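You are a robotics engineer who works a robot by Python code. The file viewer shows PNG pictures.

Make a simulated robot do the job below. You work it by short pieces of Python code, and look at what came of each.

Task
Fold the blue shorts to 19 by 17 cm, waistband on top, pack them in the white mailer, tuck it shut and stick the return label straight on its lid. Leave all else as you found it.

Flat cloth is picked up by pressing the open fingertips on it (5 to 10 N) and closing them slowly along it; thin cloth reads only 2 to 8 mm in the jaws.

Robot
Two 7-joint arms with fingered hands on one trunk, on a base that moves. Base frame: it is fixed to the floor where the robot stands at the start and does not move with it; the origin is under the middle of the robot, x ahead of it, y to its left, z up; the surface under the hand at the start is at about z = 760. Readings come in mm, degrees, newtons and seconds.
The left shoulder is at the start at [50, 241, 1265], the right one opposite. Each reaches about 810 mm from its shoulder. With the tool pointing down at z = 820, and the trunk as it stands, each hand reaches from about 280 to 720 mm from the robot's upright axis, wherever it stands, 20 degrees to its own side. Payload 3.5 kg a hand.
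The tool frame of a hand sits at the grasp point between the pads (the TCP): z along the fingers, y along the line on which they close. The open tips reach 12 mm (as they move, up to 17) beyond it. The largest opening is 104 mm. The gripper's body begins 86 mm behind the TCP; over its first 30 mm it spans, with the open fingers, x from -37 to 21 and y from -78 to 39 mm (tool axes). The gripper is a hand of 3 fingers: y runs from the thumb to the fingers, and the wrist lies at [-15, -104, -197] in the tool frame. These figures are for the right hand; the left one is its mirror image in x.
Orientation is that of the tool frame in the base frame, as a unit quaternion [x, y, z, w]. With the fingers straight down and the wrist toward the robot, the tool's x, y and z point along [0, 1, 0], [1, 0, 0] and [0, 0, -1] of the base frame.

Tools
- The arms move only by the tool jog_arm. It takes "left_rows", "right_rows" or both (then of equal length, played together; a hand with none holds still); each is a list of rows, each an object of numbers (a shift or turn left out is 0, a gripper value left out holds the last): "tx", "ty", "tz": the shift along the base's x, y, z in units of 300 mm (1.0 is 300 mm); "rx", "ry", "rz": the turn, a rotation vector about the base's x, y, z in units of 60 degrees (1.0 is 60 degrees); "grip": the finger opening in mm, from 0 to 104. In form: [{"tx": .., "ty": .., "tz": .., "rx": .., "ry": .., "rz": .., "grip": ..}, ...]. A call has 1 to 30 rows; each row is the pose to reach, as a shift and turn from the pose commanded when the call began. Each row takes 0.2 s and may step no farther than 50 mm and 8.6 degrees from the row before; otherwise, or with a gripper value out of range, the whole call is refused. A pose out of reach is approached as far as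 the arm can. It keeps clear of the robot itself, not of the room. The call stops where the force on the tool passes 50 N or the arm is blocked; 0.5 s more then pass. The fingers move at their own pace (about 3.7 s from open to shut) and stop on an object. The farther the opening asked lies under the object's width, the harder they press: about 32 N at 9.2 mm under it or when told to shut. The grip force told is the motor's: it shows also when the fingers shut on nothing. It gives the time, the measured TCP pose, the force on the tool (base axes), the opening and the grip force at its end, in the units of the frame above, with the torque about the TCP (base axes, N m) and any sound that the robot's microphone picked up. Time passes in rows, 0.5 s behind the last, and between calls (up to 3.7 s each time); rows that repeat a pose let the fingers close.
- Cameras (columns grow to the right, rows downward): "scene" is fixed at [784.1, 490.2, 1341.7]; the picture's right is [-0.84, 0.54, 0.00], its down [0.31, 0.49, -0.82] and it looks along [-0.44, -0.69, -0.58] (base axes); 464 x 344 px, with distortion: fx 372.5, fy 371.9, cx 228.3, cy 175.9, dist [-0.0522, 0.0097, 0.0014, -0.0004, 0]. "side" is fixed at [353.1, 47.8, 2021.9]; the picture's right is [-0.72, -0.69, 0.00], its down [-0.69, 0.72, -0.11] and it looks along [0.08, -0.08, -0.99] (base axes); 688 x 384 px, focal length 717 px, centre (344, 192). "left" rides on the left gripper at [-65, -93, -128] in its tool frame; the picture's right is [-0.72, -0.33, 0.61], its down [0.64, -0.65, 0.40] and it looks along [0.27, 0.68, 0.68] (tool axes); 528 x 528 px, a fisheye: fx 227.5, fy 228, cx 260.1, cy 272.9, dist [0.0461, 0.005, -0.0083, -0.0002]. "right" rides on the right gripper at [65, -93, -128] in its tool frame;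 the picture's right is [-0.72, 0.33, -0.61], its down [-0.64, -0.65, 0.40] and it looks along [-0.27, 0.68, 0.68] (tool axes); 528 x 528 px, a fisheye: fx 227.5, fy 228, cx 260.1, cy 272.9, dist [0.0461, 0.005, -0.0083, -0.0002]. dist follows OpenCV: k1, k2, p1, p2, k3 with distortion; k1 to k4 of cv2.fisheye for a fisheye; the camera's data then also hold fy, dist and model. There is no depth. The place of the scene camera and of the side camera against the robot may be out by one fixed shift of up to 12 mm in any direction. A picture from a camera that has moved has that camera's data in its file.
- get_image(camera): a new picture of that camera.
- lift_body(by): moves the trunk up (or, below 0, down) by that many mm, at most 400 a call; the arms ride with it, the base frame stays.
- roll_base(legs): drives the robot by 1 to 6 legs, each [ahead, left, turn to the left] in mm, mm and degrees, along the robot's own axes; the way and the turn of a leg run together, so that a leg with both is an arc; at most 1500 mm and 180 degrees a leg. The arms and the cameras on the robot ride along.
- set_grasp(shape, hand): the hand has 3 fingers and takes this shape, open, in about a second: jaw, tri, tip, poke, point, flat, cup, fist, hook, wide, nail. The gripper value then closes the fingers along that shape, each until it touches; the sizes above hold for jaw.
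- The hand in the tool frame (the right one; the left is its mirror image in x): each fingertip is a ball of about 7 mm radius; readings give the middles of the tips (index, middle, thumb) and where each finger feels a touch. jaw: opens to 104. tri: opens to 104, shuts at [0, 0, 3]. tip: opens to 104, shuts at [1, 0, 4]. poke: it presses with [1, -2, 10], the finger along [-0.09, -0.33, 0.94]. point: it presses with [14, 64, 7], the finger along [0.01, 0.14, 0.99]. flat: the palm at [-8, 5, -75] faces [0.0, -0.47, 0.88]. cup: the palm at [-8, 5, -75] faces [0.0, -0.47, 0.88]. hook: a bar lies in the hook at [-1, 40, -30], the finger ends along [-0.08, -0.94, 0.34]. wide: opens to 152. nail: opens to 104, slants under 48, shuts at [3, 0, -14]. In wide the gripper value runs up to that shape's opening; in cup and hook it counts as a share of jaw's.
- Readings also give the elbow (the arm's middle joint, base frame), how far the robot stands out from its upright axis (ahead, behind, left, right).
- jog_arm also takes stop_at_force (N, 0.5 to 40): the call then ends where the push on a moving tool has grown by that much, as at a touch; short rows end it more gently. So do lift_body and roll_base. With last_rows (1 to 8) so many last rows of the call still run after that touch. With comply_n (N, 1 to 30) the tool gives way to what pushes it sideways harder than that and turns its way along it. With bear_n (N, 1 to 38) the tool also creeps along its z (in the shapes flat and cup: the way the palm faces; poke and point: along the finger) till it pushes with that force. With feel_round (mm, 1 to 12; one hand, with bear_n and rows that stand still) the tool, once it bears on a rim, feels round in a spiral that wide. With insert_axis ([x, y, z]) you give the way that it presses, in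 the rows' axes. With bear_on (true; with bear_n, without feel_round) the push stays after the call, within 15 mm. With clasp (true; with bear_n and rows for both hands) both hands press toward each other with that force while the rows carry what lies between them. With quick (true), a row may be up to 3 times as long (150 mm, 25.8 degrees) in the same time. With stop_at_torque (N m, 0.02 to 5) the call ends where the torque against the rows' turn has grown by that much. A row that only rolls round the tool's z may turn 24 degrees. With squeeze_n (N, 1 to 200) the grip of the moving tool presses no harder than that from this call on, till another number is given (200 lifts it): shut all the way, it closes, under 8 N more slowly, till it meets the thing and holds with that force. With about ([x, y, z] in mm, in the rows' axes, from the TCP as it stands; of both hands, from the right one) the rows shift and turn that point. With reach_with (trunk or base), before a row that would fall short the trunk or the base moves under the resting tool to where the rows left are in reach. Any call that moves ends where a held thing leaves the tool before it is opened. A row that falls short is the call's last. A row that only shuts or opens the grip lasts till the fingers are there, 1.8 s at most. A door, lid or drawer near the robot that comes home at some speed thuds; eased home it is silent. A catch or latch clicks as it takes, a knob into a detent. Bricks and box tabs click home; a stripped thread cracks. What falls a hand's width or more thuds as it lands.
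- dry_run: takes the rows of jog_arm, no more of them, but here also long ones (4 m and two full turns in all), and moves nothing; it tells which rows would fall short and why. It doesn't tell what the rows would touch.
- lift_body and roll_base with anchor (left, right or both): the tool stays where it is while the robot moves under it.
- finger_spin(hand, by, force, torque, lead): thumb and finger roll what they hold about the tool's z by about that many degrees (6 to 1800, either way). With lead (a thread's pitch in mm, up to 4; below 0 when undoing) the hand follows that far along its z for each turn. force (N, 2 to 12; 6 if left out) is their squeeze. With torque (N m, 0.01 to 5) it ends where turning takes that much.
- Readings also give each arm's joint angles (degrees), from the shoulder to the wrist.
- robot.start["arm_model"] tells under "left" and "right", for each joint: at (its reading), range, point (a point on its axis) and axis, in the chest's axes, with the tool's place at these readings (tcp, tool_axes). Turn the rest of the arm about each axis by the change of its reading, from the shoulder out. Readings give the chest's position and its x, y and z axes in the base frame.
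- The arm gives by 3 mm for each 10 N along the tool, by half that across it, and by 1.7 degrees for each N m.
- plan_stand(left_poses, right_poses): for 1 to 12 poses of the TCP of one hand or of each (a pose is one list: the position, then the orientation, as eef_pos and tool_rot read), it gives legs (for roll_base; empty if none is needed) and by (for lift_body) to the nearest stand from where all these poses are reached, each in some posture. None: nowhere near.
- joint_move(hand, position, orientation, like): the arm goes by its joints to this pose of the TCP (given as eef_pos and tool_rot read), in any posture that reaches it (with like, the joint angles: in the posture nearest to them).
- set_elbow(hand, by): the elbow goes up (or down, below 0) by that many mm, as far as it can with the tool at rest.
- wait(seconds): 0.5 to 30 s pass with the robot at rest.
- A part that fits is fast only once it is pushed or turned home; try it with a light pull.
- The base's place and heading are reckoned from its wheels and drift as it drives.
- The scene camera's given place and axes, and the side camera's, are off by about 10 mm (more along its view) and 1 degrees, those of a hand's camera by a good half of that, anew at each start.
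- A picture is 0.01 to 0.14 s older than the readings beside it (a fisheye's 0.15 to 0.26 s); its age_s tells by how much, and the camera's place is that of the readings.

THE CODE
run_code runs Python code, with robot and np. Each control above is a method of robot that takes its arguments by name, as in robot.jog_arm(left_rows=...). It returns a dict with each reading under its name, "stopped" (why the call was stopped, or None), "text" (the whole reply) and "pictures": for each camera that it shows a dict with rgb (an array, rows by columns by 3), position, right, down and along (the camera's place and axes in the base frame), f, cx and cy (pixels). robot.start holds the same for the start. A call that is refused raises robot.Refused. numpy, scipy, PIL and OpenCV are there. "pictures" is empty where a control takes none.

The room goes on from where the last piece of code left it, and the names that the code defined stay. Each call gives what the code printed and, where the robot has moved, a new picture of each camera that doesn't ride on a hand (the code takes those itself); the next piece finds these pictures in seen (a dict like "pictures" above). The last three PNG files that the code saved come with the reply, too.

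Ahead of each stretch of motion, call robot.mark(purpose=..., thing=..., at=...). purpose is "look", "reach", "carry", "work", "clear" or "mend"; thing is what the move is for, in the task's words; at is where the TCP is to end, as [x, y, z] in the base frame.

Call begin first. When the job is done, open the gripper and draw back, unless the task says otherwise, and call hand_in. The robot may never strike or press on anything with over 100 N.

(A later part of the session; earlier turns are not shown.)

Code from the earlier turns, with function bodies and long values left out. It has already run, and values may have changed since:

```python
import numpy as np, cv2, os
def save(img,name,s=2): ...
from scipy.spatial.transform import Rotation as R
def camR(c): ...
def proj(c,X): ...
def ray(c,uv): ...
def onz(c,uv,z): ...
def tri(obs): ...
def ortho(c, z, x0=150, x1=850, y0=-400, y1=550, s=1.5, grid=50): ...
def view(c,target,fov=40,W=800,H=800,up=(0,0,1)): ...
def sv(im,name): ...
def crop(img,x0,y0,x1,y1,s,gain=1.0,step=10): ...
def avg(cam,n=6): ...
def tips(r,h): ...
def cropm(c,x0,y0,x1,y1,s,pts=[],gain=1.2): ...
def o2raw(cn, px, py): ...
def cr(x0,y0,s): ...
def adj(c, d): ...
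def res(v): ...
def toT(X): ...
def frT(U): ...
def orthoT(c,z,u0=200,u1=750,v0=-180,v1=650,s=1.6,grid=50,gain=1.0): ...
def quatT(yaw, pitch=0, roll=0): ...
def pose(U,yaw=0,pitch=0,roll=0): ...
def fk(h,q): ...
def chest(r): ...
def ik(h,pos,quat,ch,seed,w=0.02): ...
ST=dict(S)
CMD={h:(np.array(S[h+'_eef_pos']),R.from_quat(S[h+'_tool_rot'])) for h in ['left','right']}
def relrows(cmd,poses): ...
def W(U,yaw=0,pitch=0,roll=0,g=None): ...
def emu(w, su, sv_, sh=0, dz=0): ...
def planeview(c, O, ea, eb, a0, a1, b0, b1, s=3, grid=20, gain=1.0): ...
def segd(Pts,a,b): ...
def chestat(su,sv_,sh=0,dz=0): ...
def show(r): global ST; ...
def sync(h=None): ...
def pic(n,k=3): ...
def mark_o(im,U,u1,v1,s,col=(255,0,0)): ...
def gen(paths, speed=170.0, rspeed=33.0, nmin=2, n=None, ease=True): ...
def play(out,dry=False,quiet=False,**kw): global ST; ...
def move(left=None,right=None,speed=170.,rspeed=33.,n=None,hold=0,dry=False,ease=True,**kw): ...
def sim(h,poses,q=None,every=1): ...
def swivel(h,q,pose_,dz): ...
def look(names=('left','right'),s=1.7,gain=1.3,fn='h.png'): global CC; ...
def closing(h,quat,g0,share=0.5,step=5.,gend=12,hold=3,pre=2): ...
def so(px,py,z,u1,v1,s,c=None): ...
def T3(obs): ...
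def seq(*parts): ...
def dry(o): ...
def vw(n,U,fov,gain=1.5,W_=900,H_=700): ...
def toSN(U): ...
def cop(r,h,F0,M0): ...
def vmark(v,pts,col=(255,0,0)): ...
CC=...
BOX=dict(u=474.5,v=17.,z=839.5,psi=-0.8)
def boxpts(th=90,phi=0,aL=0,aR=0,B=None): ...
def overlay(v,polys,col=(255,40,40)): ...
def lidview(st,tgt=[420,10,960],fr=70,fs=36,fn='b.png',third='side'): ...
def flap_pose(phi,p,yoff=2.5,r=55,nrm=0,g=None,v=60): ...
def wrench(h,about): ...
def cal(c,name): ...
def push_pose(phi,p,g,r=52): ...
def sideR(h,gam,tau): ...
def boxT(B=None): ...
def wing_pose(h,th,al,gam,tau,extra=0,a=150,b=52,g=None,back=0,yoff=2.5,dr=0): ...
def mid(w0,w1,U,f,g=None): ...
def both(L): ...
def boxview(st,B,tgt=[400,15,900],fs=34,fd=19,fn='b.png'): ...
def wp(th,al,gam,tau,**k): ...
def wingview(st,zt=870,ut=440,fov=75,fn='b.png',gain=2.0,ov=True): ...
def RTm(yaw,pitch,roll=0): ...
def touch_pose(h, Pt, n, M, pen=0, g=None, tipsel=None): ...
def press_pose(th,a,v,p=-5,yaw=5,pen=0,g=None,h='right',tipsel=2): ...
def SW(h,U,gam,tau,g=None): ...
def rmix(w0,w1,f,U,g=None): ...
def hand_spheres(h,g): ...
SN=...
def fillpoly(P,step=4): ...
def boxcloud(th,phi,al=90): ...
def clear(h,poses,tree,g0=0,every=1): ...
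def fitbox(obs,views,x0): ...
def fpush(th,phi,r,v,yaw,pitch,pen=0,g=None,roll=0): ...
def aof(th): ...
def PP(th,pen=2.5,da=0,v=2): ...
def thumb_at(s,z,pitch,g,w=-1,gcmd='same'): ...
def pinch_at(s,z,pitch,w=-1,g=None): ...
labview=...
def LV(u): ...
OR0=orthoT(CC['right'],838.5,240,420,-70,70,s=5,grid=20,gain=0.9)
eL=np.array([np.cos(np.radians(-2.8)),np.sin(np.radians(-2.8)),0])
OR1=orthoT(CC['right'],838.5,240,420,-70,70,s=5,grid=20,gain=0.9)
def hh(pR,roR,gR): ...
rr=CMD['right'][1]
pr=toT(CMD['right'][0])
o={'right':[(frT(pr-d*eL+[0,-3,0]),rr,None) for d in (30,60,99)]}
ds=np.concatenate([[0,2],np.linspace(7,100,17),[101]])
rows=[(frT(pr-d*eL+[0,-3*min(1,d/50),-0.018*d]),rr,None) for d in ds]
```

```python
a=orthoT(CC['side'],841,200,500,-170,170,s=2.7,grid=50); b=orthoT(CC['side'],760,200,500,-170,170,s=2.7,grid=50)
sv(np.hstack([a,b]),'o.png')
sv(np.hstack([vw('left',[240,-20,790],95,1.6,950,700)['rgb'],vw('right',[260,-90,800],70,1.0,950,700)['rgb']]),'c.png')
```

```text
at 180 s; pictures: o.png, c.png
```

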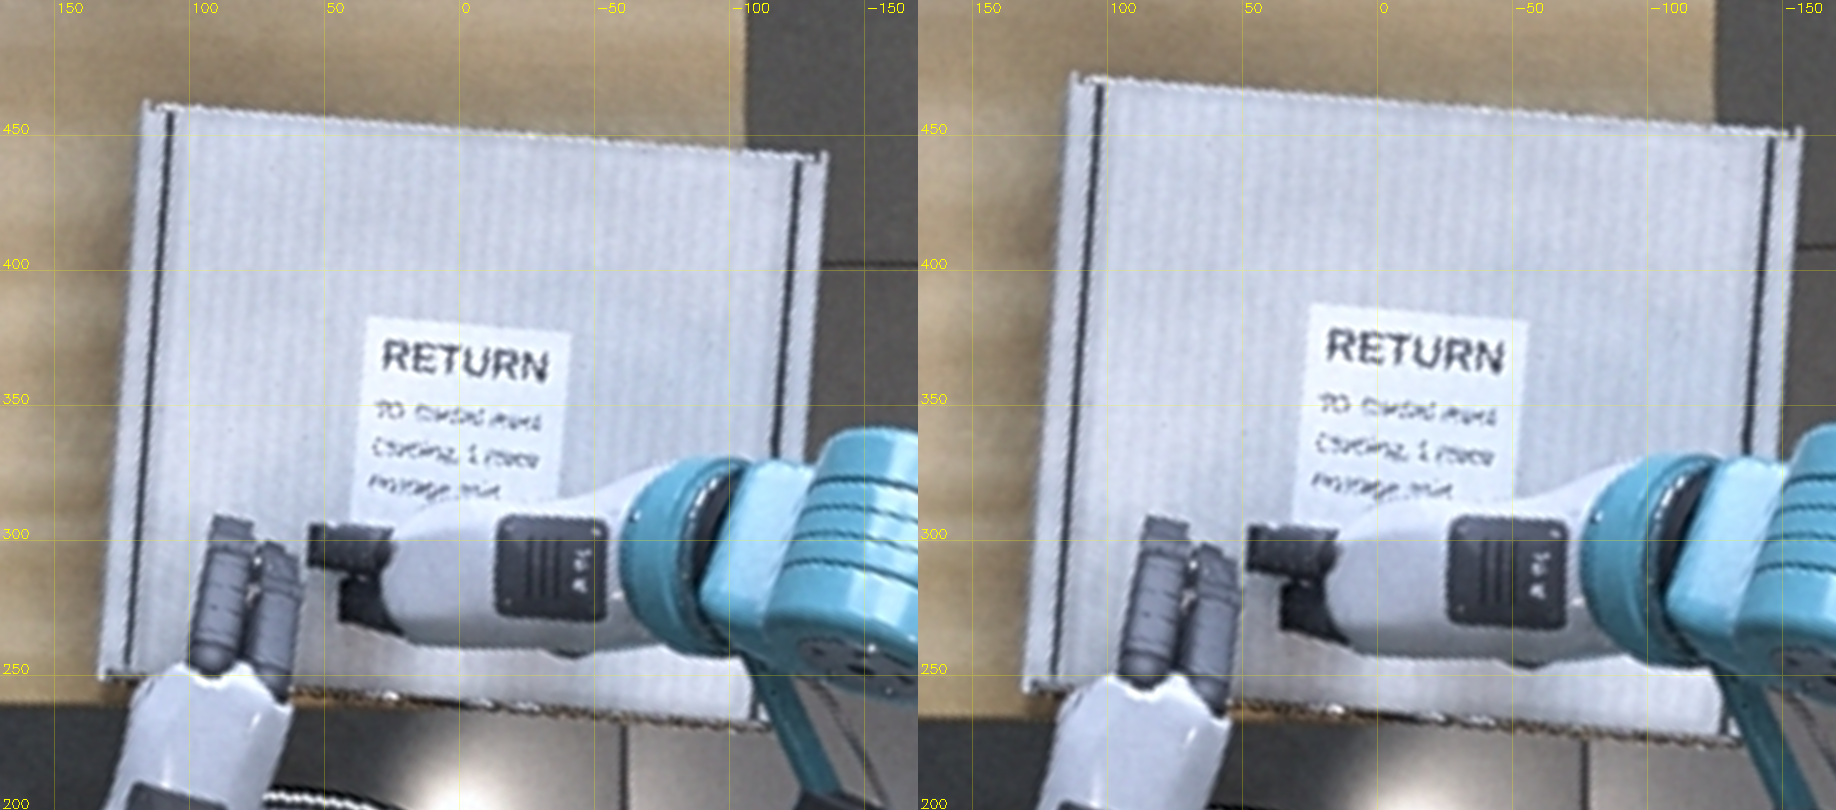

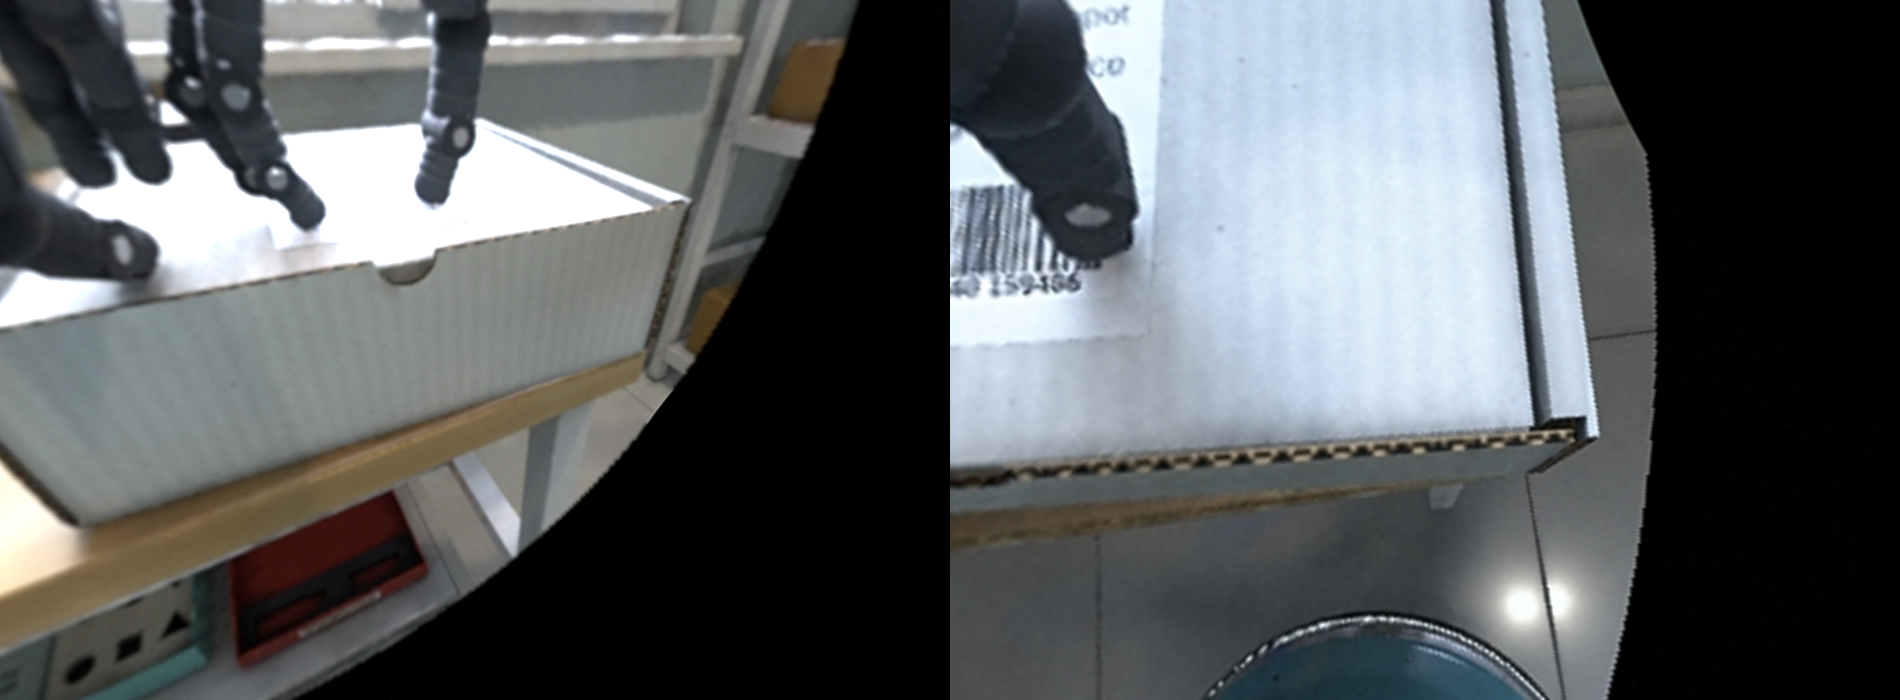

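```python
Cb=np.array([345.3,-1.8,0]); sh=np.array([23,21,0.]); rot=3.0
o={h:[] for h in ('left','right')}
for f in (.06,.2,.38,.56,.74,.9,1.):
    Rz=R.from_euler('z',rot*f,degrees=True)
    for h in o:
        p=toT(CMD[h][0]); q=Cb+Rz.apply(p-Cb)+sh*f
        o[h].append((frT(q),Rz*CMD[h][1],None))
robot.mark(purpose='mend',thing="white mailer",at=[round(x) for x in o['right'][-1][0]])
if dry(o):
    r=play(o)
    look()
    a=orthoT(CC['side'],841,200,500,-170,170,s=2.7,grid=50)
    sv(np.hstack([a,cv2.resize(vw('left',[250,0,800],95,1.4,950,810)['rgb'],(950,a.shape[0]))]),'o.png')
```

```text
t 182.3 stopped: None base [-82.4, 50.7, -20.8] chest [-51.1, 40.1, 1267.2]
left T [296.9  95.3 858.3] y [0.75, -0.15, 0.65] z [0.63, -0.15, -0.76] F [-2.8 -3.3 11.2] gap 14.5 gf 0.1 el [  33.3  417.3 1017. ]
    q [20.1, 36.5, -80.7, 112.8, -59.9, -64.1, 96.8] tips [[-6.3, 15.0, 3.8], [11.5, 15.8, 3.4], [0.1, -14.8, 2.1]]
right T [301.1  18.  849.6] y [-0.0, 1.0, -0.01] z [0.0, -0.01, -1.0] F [-5.5 -4.4 18.1] gap 37.9 gf 1.0 el [ 182.1 -325.5 1088. ]
    q [55.2, 25.5, -78.7, 92.9, 73.0, -52.4, -32.1] tips [[6.1, 22.0, 2.9], [-10.6, 24.7, 2.8], [3.7, -27.7, 3.2]]
  * left_touch [None, None, [-3.6, -17.4, 12.5]]
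  * right_touch [[10.1, 23.4, 11.5], [-14.8, 23.4, 10.7], [0.3, -29.9, 10.3]]
  * left joints allow a turn about the tool's z of [130.0, -100.0]
  * right joints allow a turn about the tool's z of [130.0, -140.0]
at 182 s; pictures: scene, side, h.png, o.png
```

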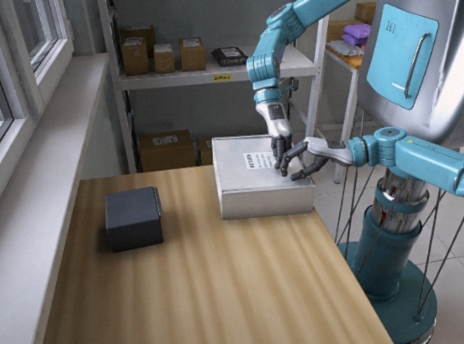

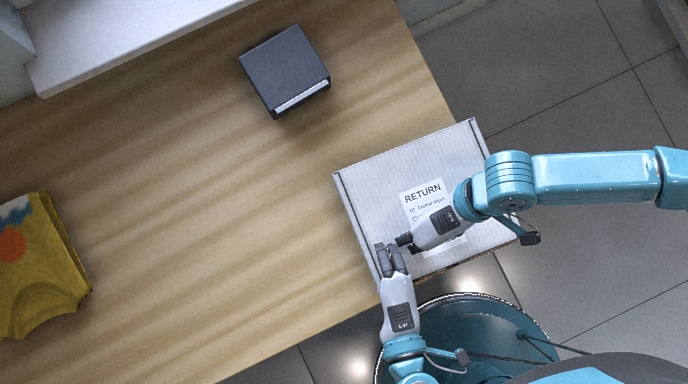

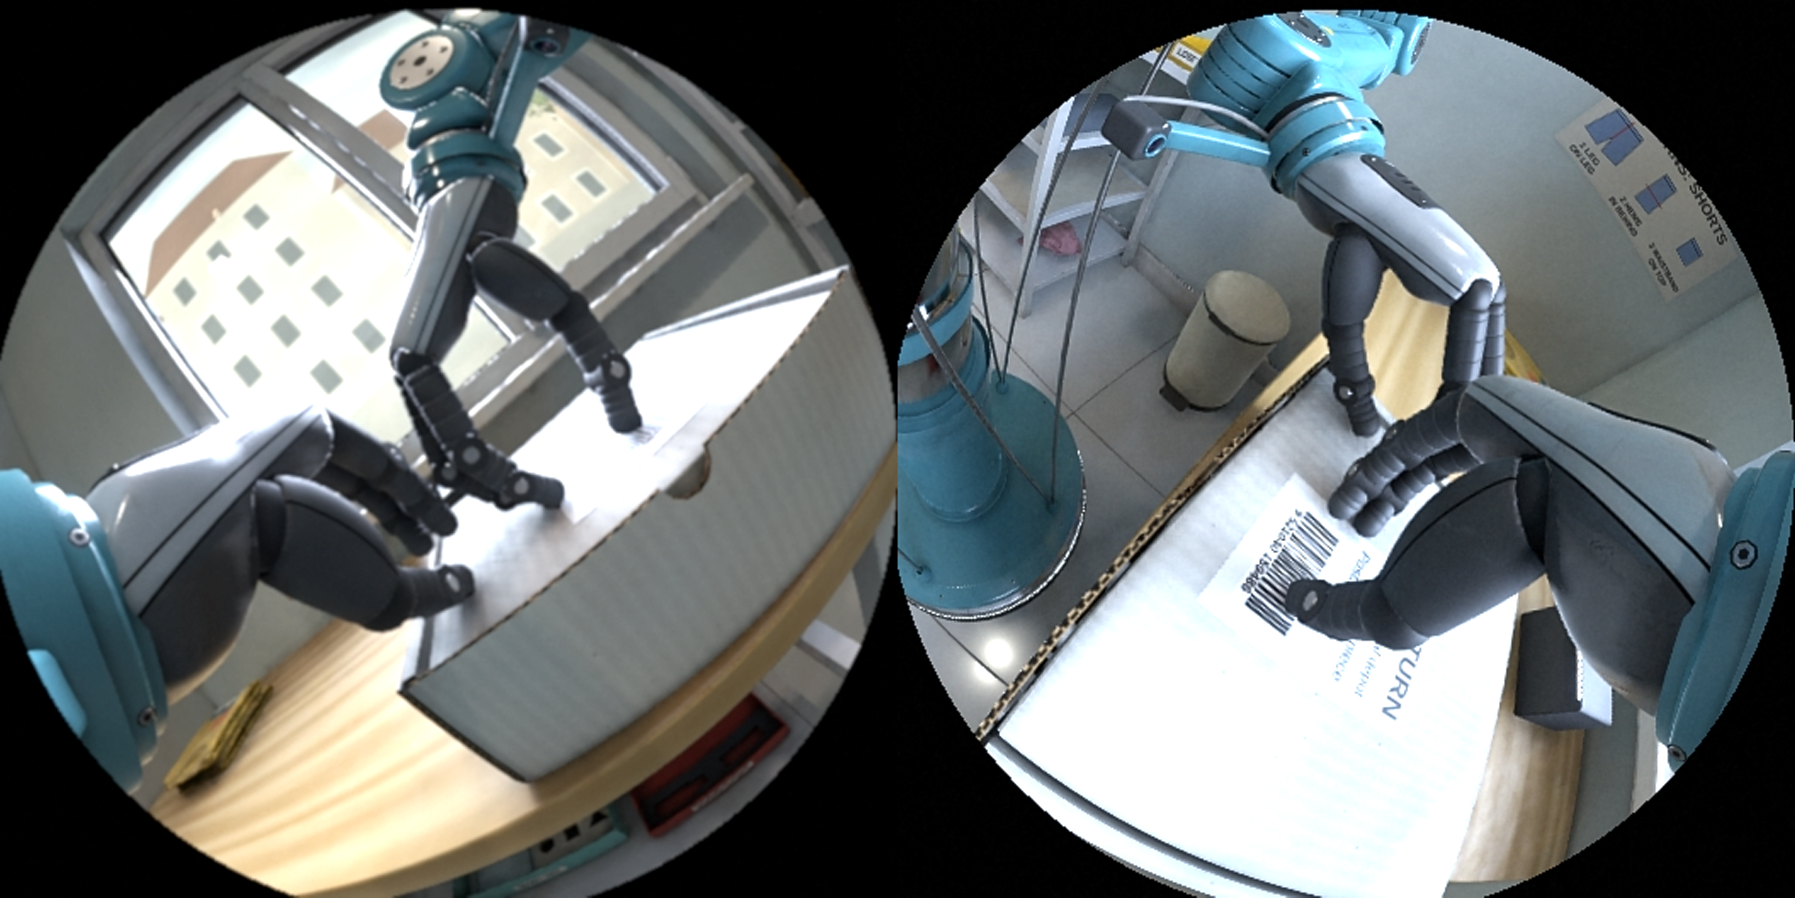

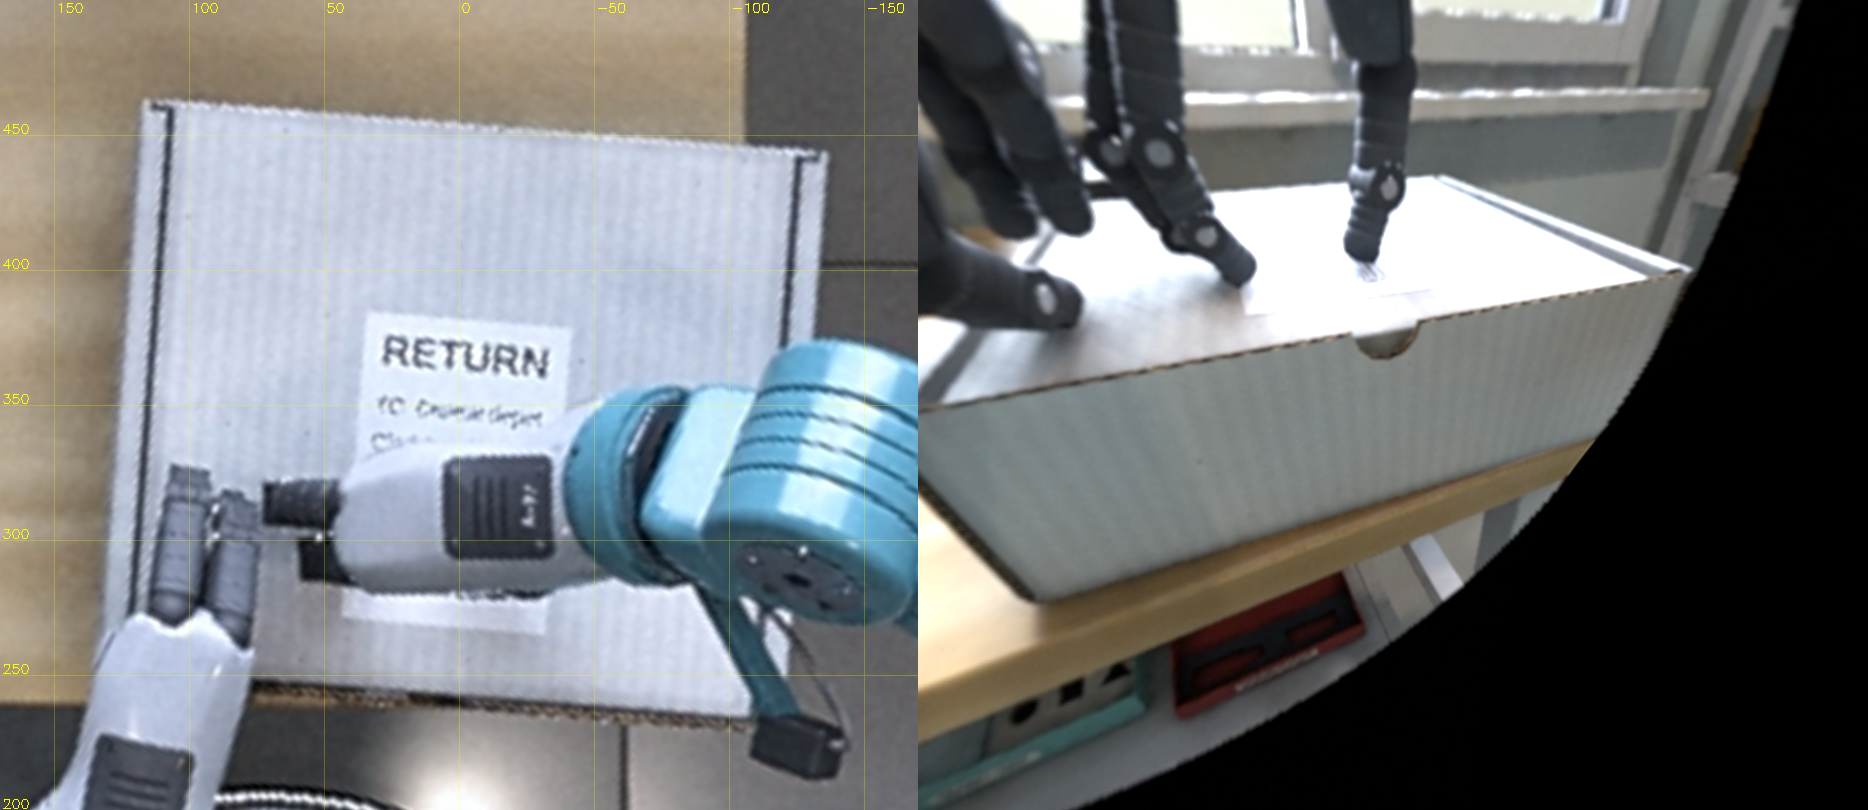

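```python
BOX.update(u=452.5,v=-9.5,psi=-4.3); Rb,O=boxT(); corner=O+Rb@[-214,-127.5,0]; print(corner)
YN=131; yv=np.array([np.cos(np.radians(YN)),np.sin(np.radians(YN)),0]); dv=np.array([yv[1],-yv[0],0])
def NP(d,z): p=corner+d*dv+5.5*yv; return W([p[0],p[1],z],YN,0)
sync()
pr=toT(CMD['right'][0]); pl=toT(CMD['left'][0])
Rw=[W(pr+[0,0,12],90,0),W([275,-35,885],103,0,g=50),NP(3,872),NP(1,828)]
Lw=[W(pl+[0,0,12],-12,40),W([285,135,905],-14,38,g=60),W([280,200,945],-15,34),W([278,225,955],-15,32)]
o=gen({'left':Lw,'right':Rw+[]},speed=120,rspeed=33); print(len(o['right']),dry(o)); q=sim('right',o['right'],every=2); clear('right',o['right'],boxcloud(0,90),50)
o2=gen({'right':Rw+[NP(44,828),NP(25,835),NP(0,900)]},speed=150); print(dry(o2)); clear('right',[NP(16.4,828)],boxcloud(0,90),50)
```

```text
[ 229.5 -120.6  839.5]
10 True
[301.   17.8 863.3] [ 56.2  26.2 -78.1  94.8  73.7 -53.5 -31.2] 0.0 el [ 182.5 -329.6 1093.8] wr [ 317.1  -86.5 1060.6] clear 160 160
[285.7 -14.  881.9] [ 57.5  31.7 -77.1  99.8  81.3 -57.7 -41. ] 0.0 el [ 177.3 -356.2 1106.3] wr [ 316.4 -115.  1079.2] clear 162 162
[256.  -68.7 883.4] [ 56.8  39.6 -76.6 104.   90.6 -63.7 -59.2] 0.0 el [ 159.  -391.9 1116.6] wr [ 310.2 -159.2 1080.7] clear 176 175
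[ 229.7 -112.4  874.5] [ 56.1  43.8 -77.6 104.7  96.  -71.1 -76.8] 0.0 el [ 146.7 -409.8 1122.3] wr [ 305.9 -185.3 1071.9] clear 181 181
[ 226.9 -115.6  847.1] [ 54.2  42.2 -79.1 100.6  95.1 -70.7 -82.4] 0.0 el [ 145.4 -402.9 1112. ] wr [ 306.8 -184.5 1044.4] clear 174 174
[ 226.7 -115.8  828. ] [ 52.7  41.  -79.8  97.7  94.3 -69.4 -84.7] 0.0 el [ 143.8 -398.1 1104.5] wr [ 306.6 -184.7 1025.3] clear 172 172
0 [301.  18. 863.] [('itip', 11), ('mtip', 11)] zmin 852
1 [297.   9. 873.] [('itip', 21), ('mtip', 21)] zmin 862
2 [286. -14. 882.] [('mtip', 29), ('itip', 29)] zmin 870
3 [272. -40. 885.] [('mtip', 32), ('itip', 32)] zmin 873
4 [256. -69. 883.] [('itip', 29), ('mtip', 31)] zmin 872
5 [240. -97. 880.] [('mtip', 25), ('ttip', 27)] zmin 868
6 [ 230. -112.  875.] [('mtip', 24), ('ttip', 27)] zmin 863
7 [ 228. -115.  866.] [('mtip', 19), ('ttip', 22)] zmin 854
8 [ 227. -116.  847.] [('mtip', 10), ('ttip', 14)] zmin 836
9 [ 227. -116.  828.] [('mtip', 11), ('m1', 12)] zmin 816
True
0 [ 238. -106.  828.] [('mtip', 0), ('m1', 1)] zmin 816
at 182 s; pictures: scene, side
```

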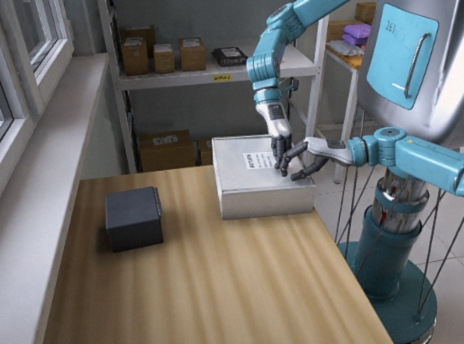

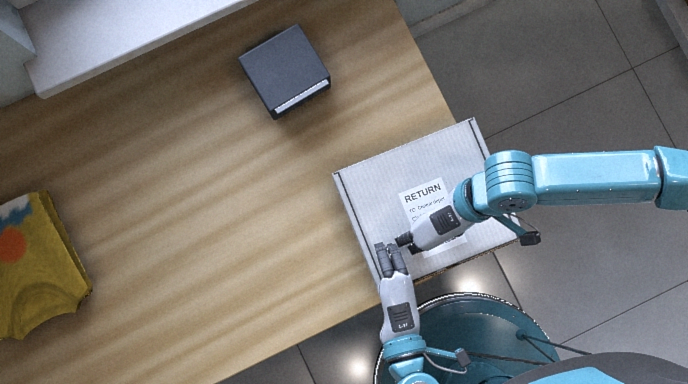

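```python
pr=toT(CMD['right'][0]); pl=toT(CMD['left'][0]); rr=CMD['right'][1]; rl=CMD['left'][1]
robot.mark(purpose='clear',thing="white mailer",at=[round(x) for x in frT([278,225,955])])
first={'right':[(frT(pr+d),rr,None) for d in ([-4,-3,0],[-7,-5,2],[-8,-6,9])],'left':[(frT(pl+d),rl,None) for d in ([-4,-3,0],[-6,-4,2],[-6,-3,10])]}
keep=dict(CMD); CMD['right']=first['right'][-1][:2]; CMD['left']=first['left'][-1][:2]
Rw=[W([286,0,876],94,0),W([262,-55,890],110,0,g=50),NP(4,882)]
Lw=[W(pl+[-6,8,28],-12,40),W([285,160,920],-14,37,g=60),W([278,225,960],-15,32)]
o=gen({'left':Lw,'right':Rw},speed=120,rspeed=33); CMD.update(keep)
o={h:first[h]+o[h] for h in o}
if dry(o):
    r=play(o); sync()
    look()
    a=orthoT(CC['side'],841,200,500,-170,170,s=2.7,grid=50)
    sv(np.hstack([a,cv2.resize(vw('left',[330,10,830],60,1.2,950,810)['rgb'],(950,a.shape[0]))]),'o.png')
```

```text
t 183.5 stopped: stopped in row 2 (right hand): the held thing left the tool; the commanded pose is now the measured one base [-82.3, 50.7, -20.8] chest [-48.9, 40.0, 1266.9]
left T [296.8  94.  860.8] y [0.74, -0.15, 0.66] z [0.64, -0.15, -0.75] F [ 2.2 -0.   6.7] gap 15.7 gf 0.0 el [  31.8  415.7 1015. ]
    q [19.7, 36.1, -80.6, 113.2, -60.6, -64.8, 96.2] tips [[-6.3, 15.0, 3.8], [11.5, 15.8, 3.4], [3.2, -18.2, 3.0]]
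right T [298.5  16.5 850.2] y [-0.01, 1.0, -0.01] z [0.01, -0.01, -1.0] F [ 0.1 -1.   1.2] gap 40.4 gf 0.0 el [ 180.4 -329.3 1088. ]
    q [54.9, 26.3, -78.8, 94.6, 71.9, -52.4, -31.0] tips [[5.8, 26.5, 2.4], [-10.9, 27.8, 3.8], [-3.4, -29.0, 3.9]]
  * left_touch [None, None, [-0.7, -22.1, 11.8]]
  * right_touch [None, [-12.4, 26.2, 12.2], [0.5, -33.0, 12.2]]
  * left joints allow a turn about the tool's z of [130.0, -100.0]
  * right joints allow a turn about the tool's z of [130.0, -150.0]
  * stopped in row 2 (right hand) the held thing left the tool; the commanded pose is now the measured one
  synced left 165.4
  synced right 151.0
at 183 s; pictures: scene, side, h.png, o.png
```

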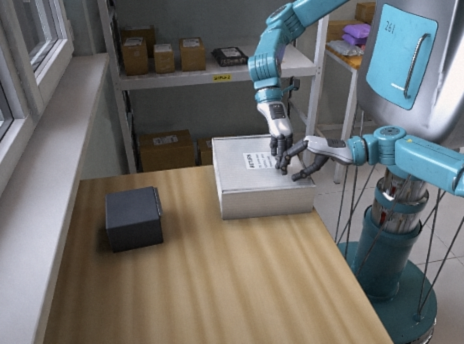

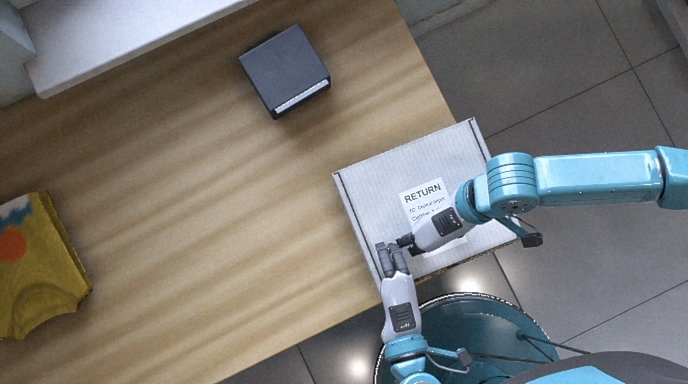

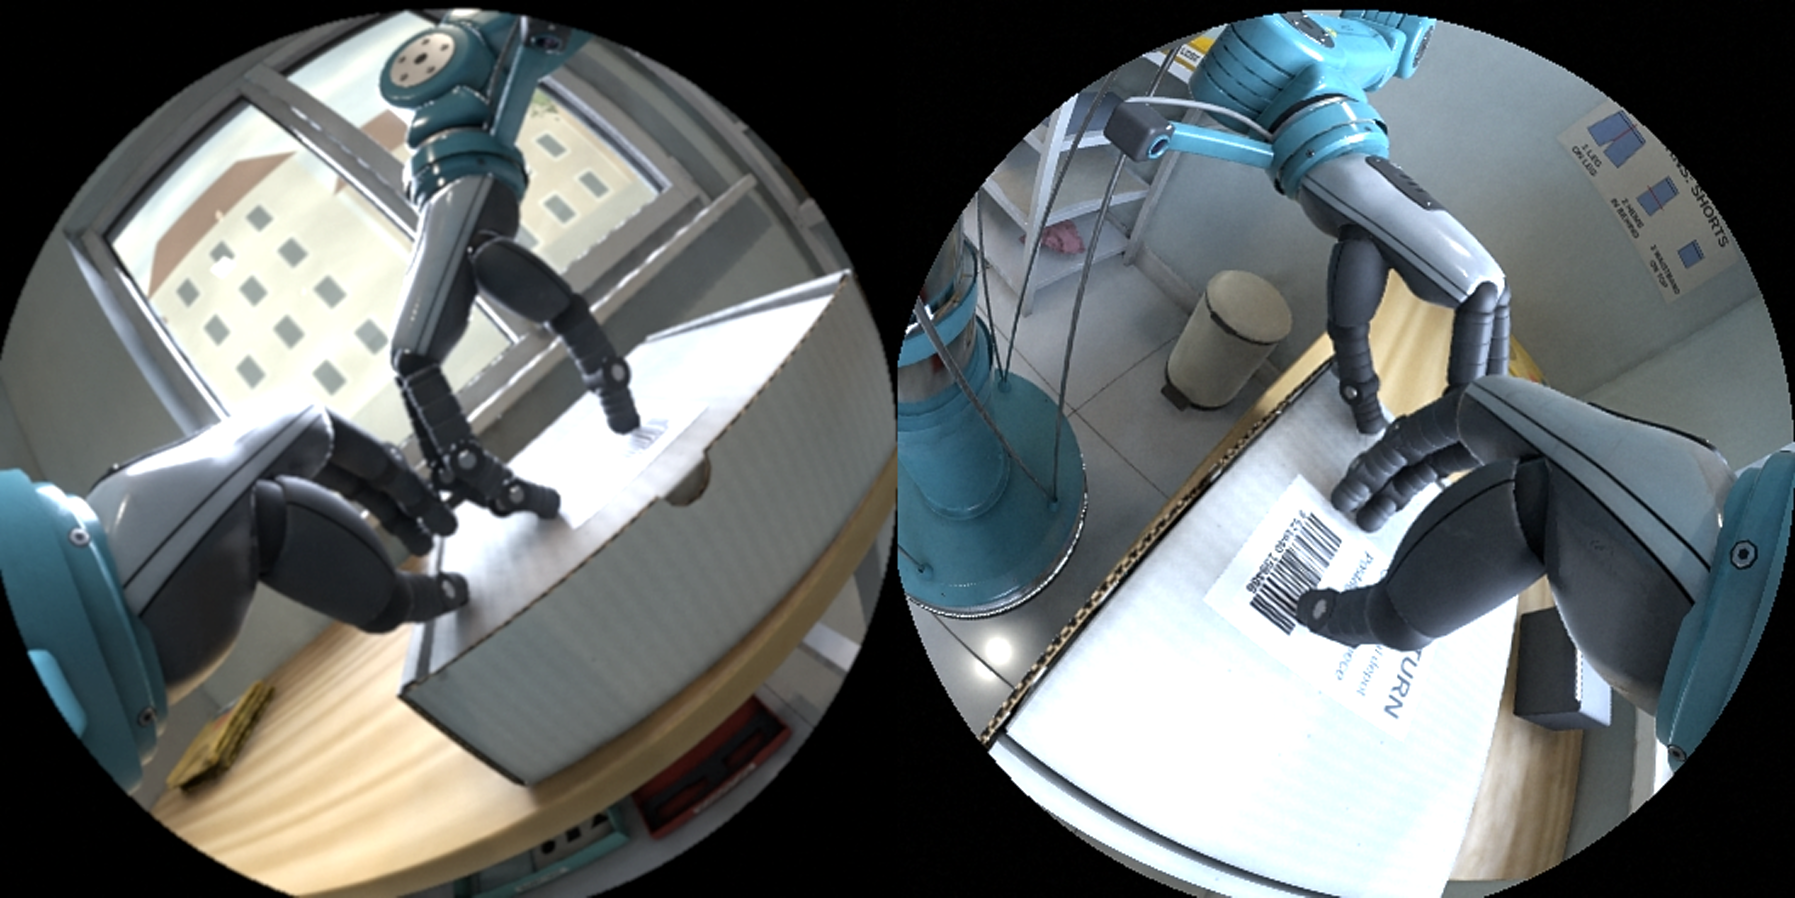

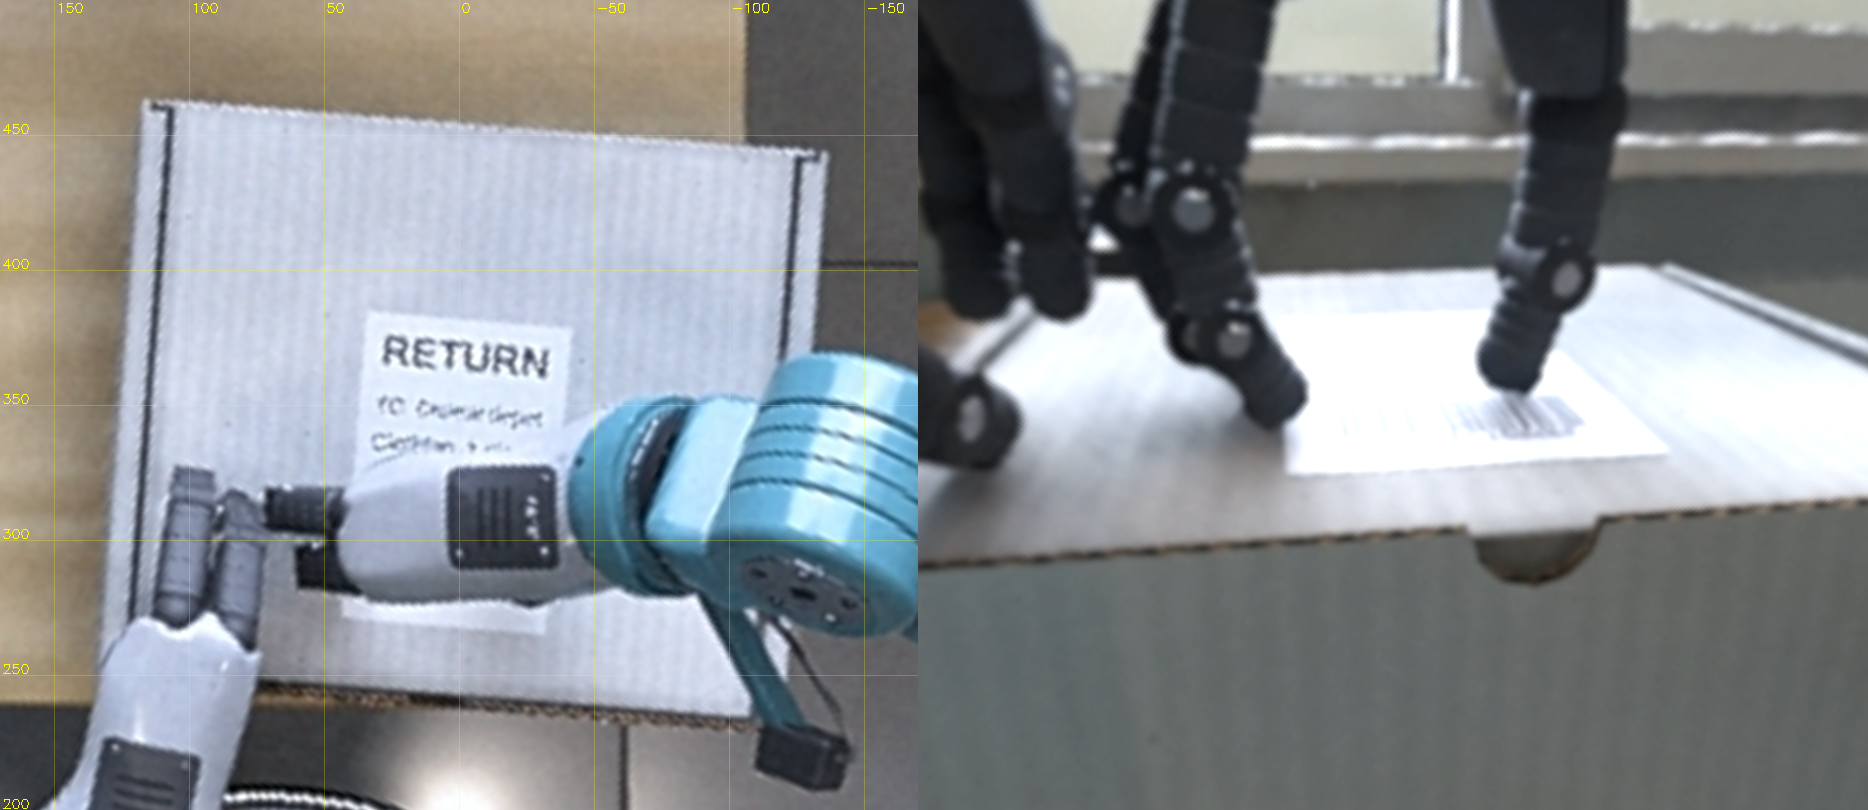

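```python
pr=toT(CMD['right'][0]); pl=toT(CMD['left'][0])
Rw=[W(pr+[-2,-2,14],91,0),W([268,-42,886],106,0,g=50),NP(4,880)]
Lw=[W(pl+[-3,1,18],-12,40),W([285,150,915],-14,37,g=60),W([278,225,960],-15,32)]
o=gen({'left':Lw,'right':Rw},speed=120,rspeed=33)
if dry(o):
    r=play(o); sync()
    look()
    a=orthoT(CC['side'],841,200,500,-170,170,s=2.7,grid=50)
    sv(np.hstack([a,cv2.resize(vw('left',[330,10,830],60,1.2,950,810)['rgb'],(950,a.shape[0]))]),'o.png')
```

```text
t 185.8 stopped: None base [-82.3, 50.6, -20.8] chest [-48.5, 40.0, 1267.2]
left T [277.  225.9 956.4] y [0.82, -0.22, 0.52] z [0.51, -0.13, -0.85] F [ 0.4 -0.1  1.1] gap 59.2 gf 0.1 el [   6.8  540.  1159. ]
    q [24.1, 72.7, -73.6, 143.0, -37.3, -56.8, 92.7] tips [[-5.7, 37.8, 4.3], [10.7, 37.0, 3.5], [-0.4, -37.9, 3.0]]
right T [ 229.4 -113.8  879.1] y [-0.66, 0.76, 0.0] z [0.0, 0.0, -1.0] F [ 0.9  0.  -0.2] gap 48.1 gf 0.1 el [ 150.9 -409.1 1124. ]
    q [56.8, 43.7, -77.6, 105.1, 96.8, -72.8, -78.9] tips [[6.0, 32.4, 3.1], [-11.3, 31.4, 3.4], [0.1, -33.0, 2.7]]
  * left joints allow a turn about the tool's z of [50.0, -10.0]
  * right joints allow a turn about the tool's z of [180.0, -180.0]
at 186 s; pictures: scene, side, h.png, o.png
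```

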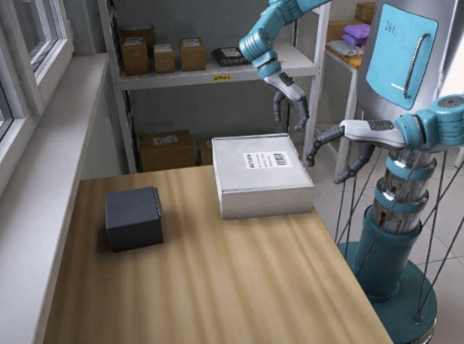

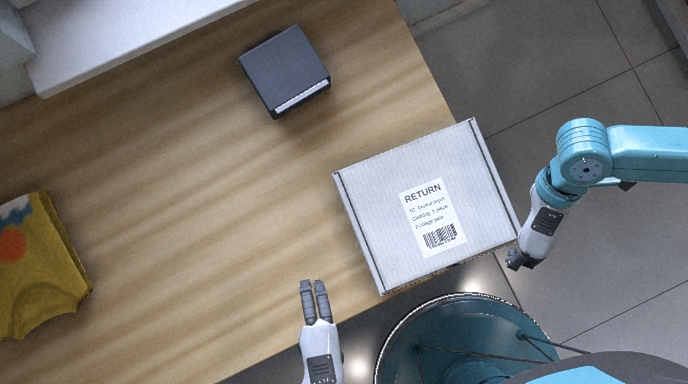

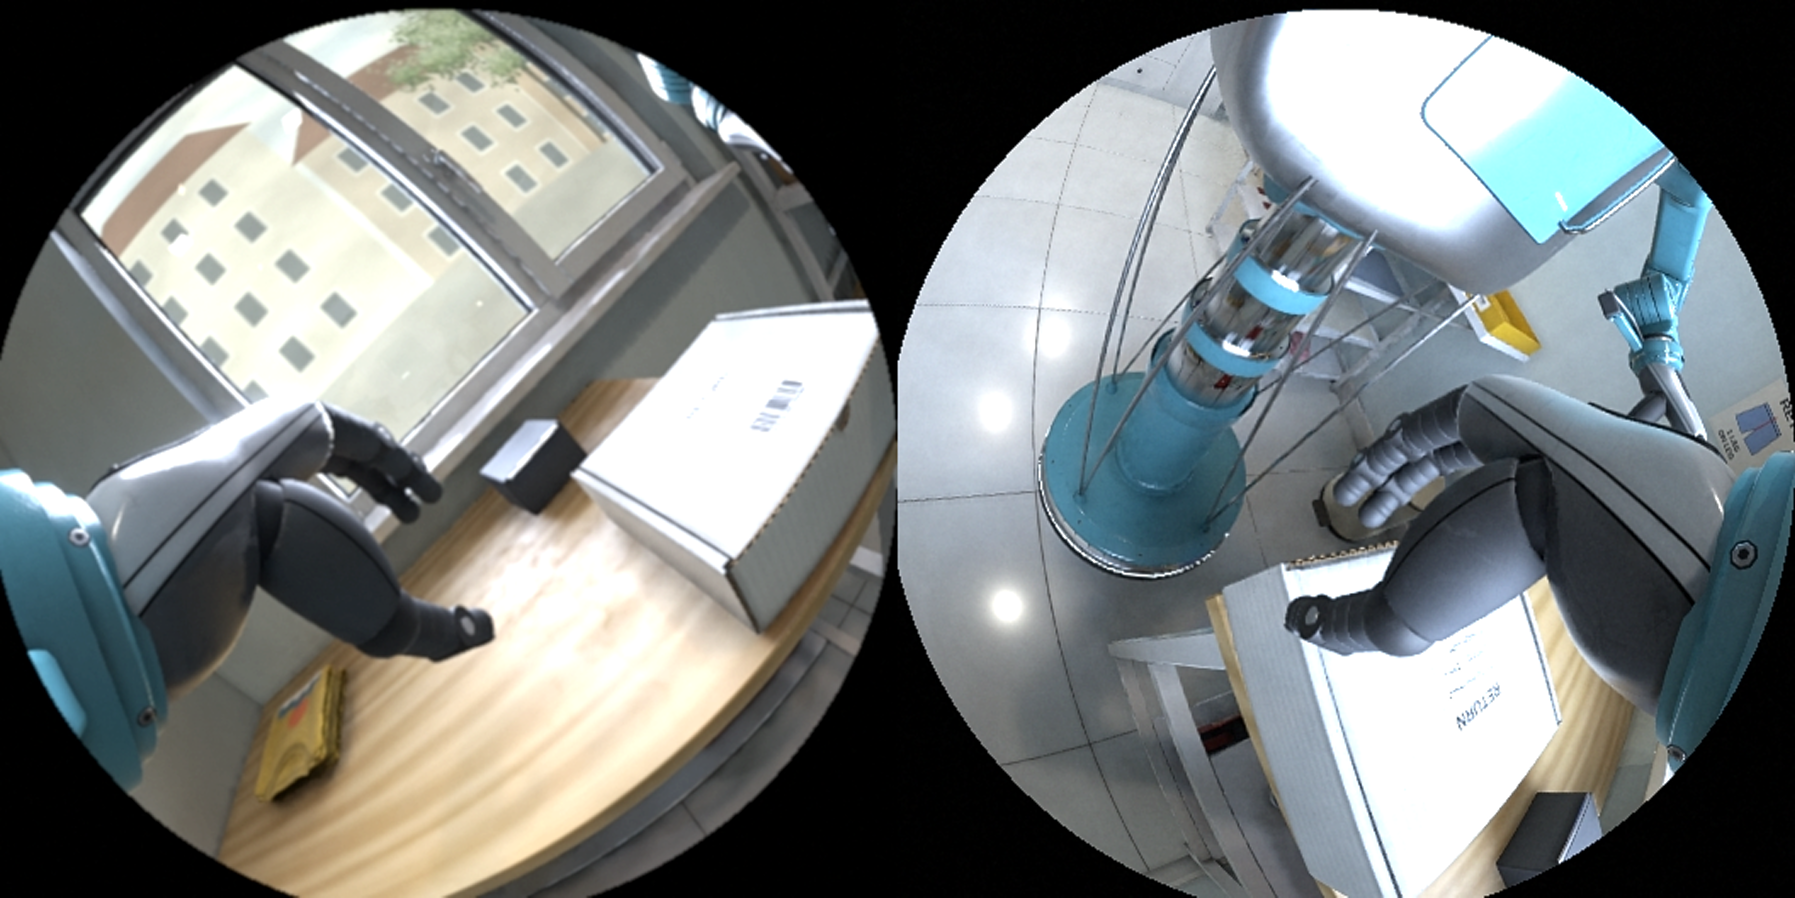

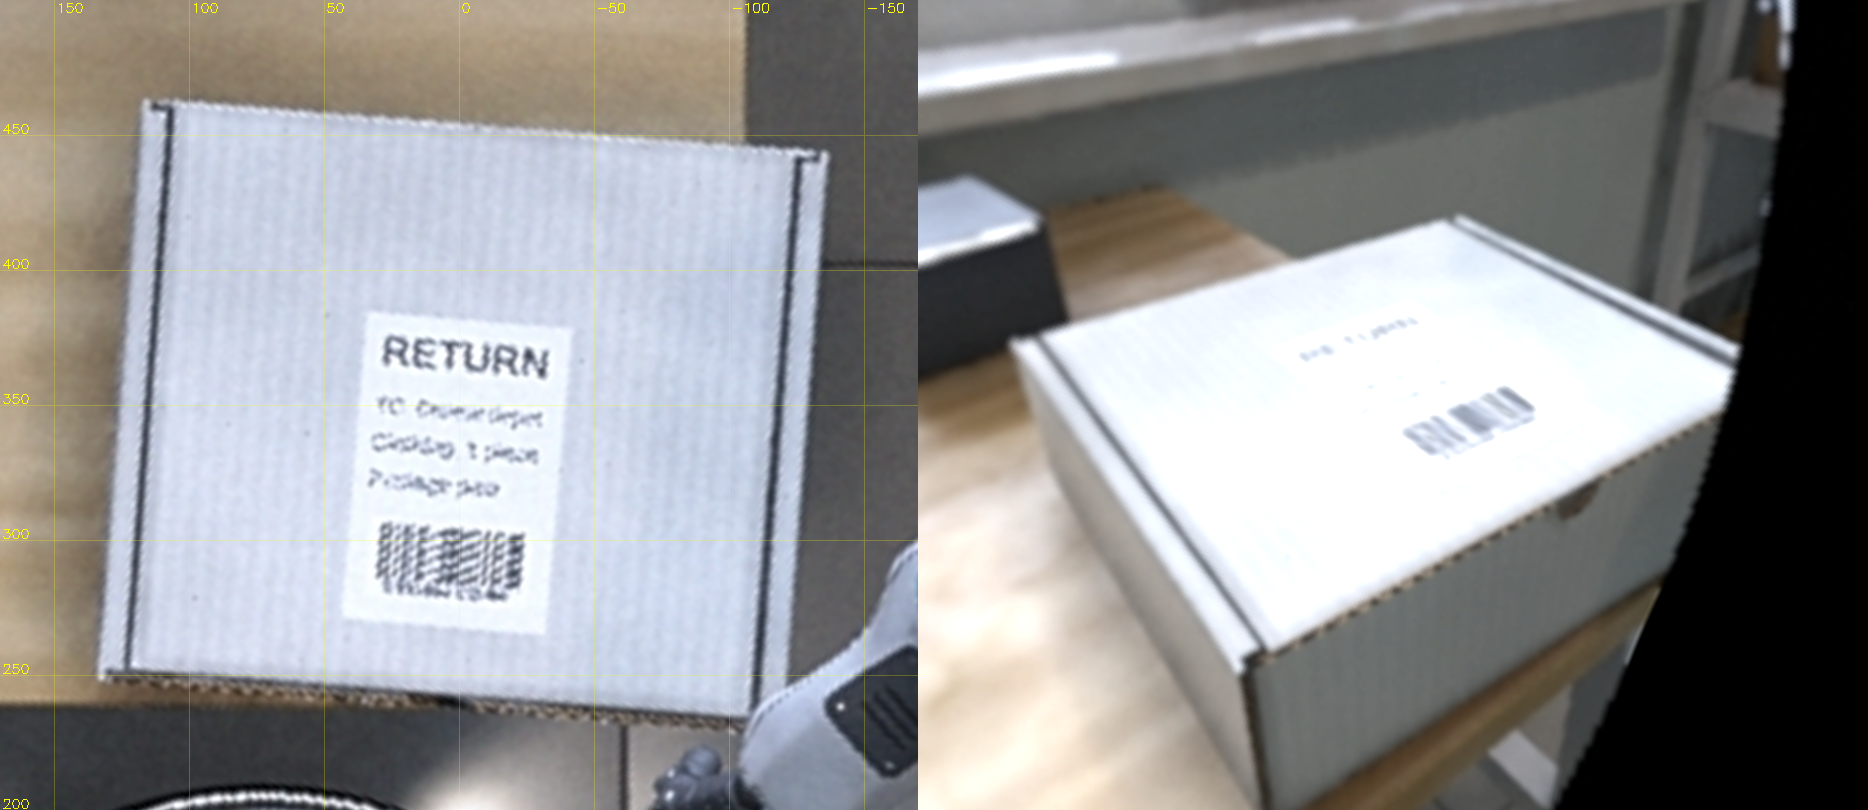

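```python
cm=toT(onz(CC['right'],(226.8,332.4),841)); print(cm,corner)
if np.linalg.norm(cm[:2]-corner[:2])<5:
    corner=(corner+cm)/2
    robot.mark(purpose='mend',thing="white mailer",at=[round(x) for x in NP(44,828)[0]])
    o=gen({'right':[NP(2,850),NP(5,828)]},speed=80)
    o['right']+=[NP(d,828) for d in (10,15,21,28,35,41,44)]
    r=play(o,quiet=True); print(r['stopped'],toT(r['right_force']))
    look()
    a=orthoT(CC['side'],841,200,520,-170,190,s=2.6,grid=50); sv(a,'o.png')
```

```text
[ 227.4 -118.7  841. ] [ 229.5 -120.6  839.5]
None [-0.4 -0.8 -0.8]
at 188 s; pictures: scene, side, h.png, o.png
```

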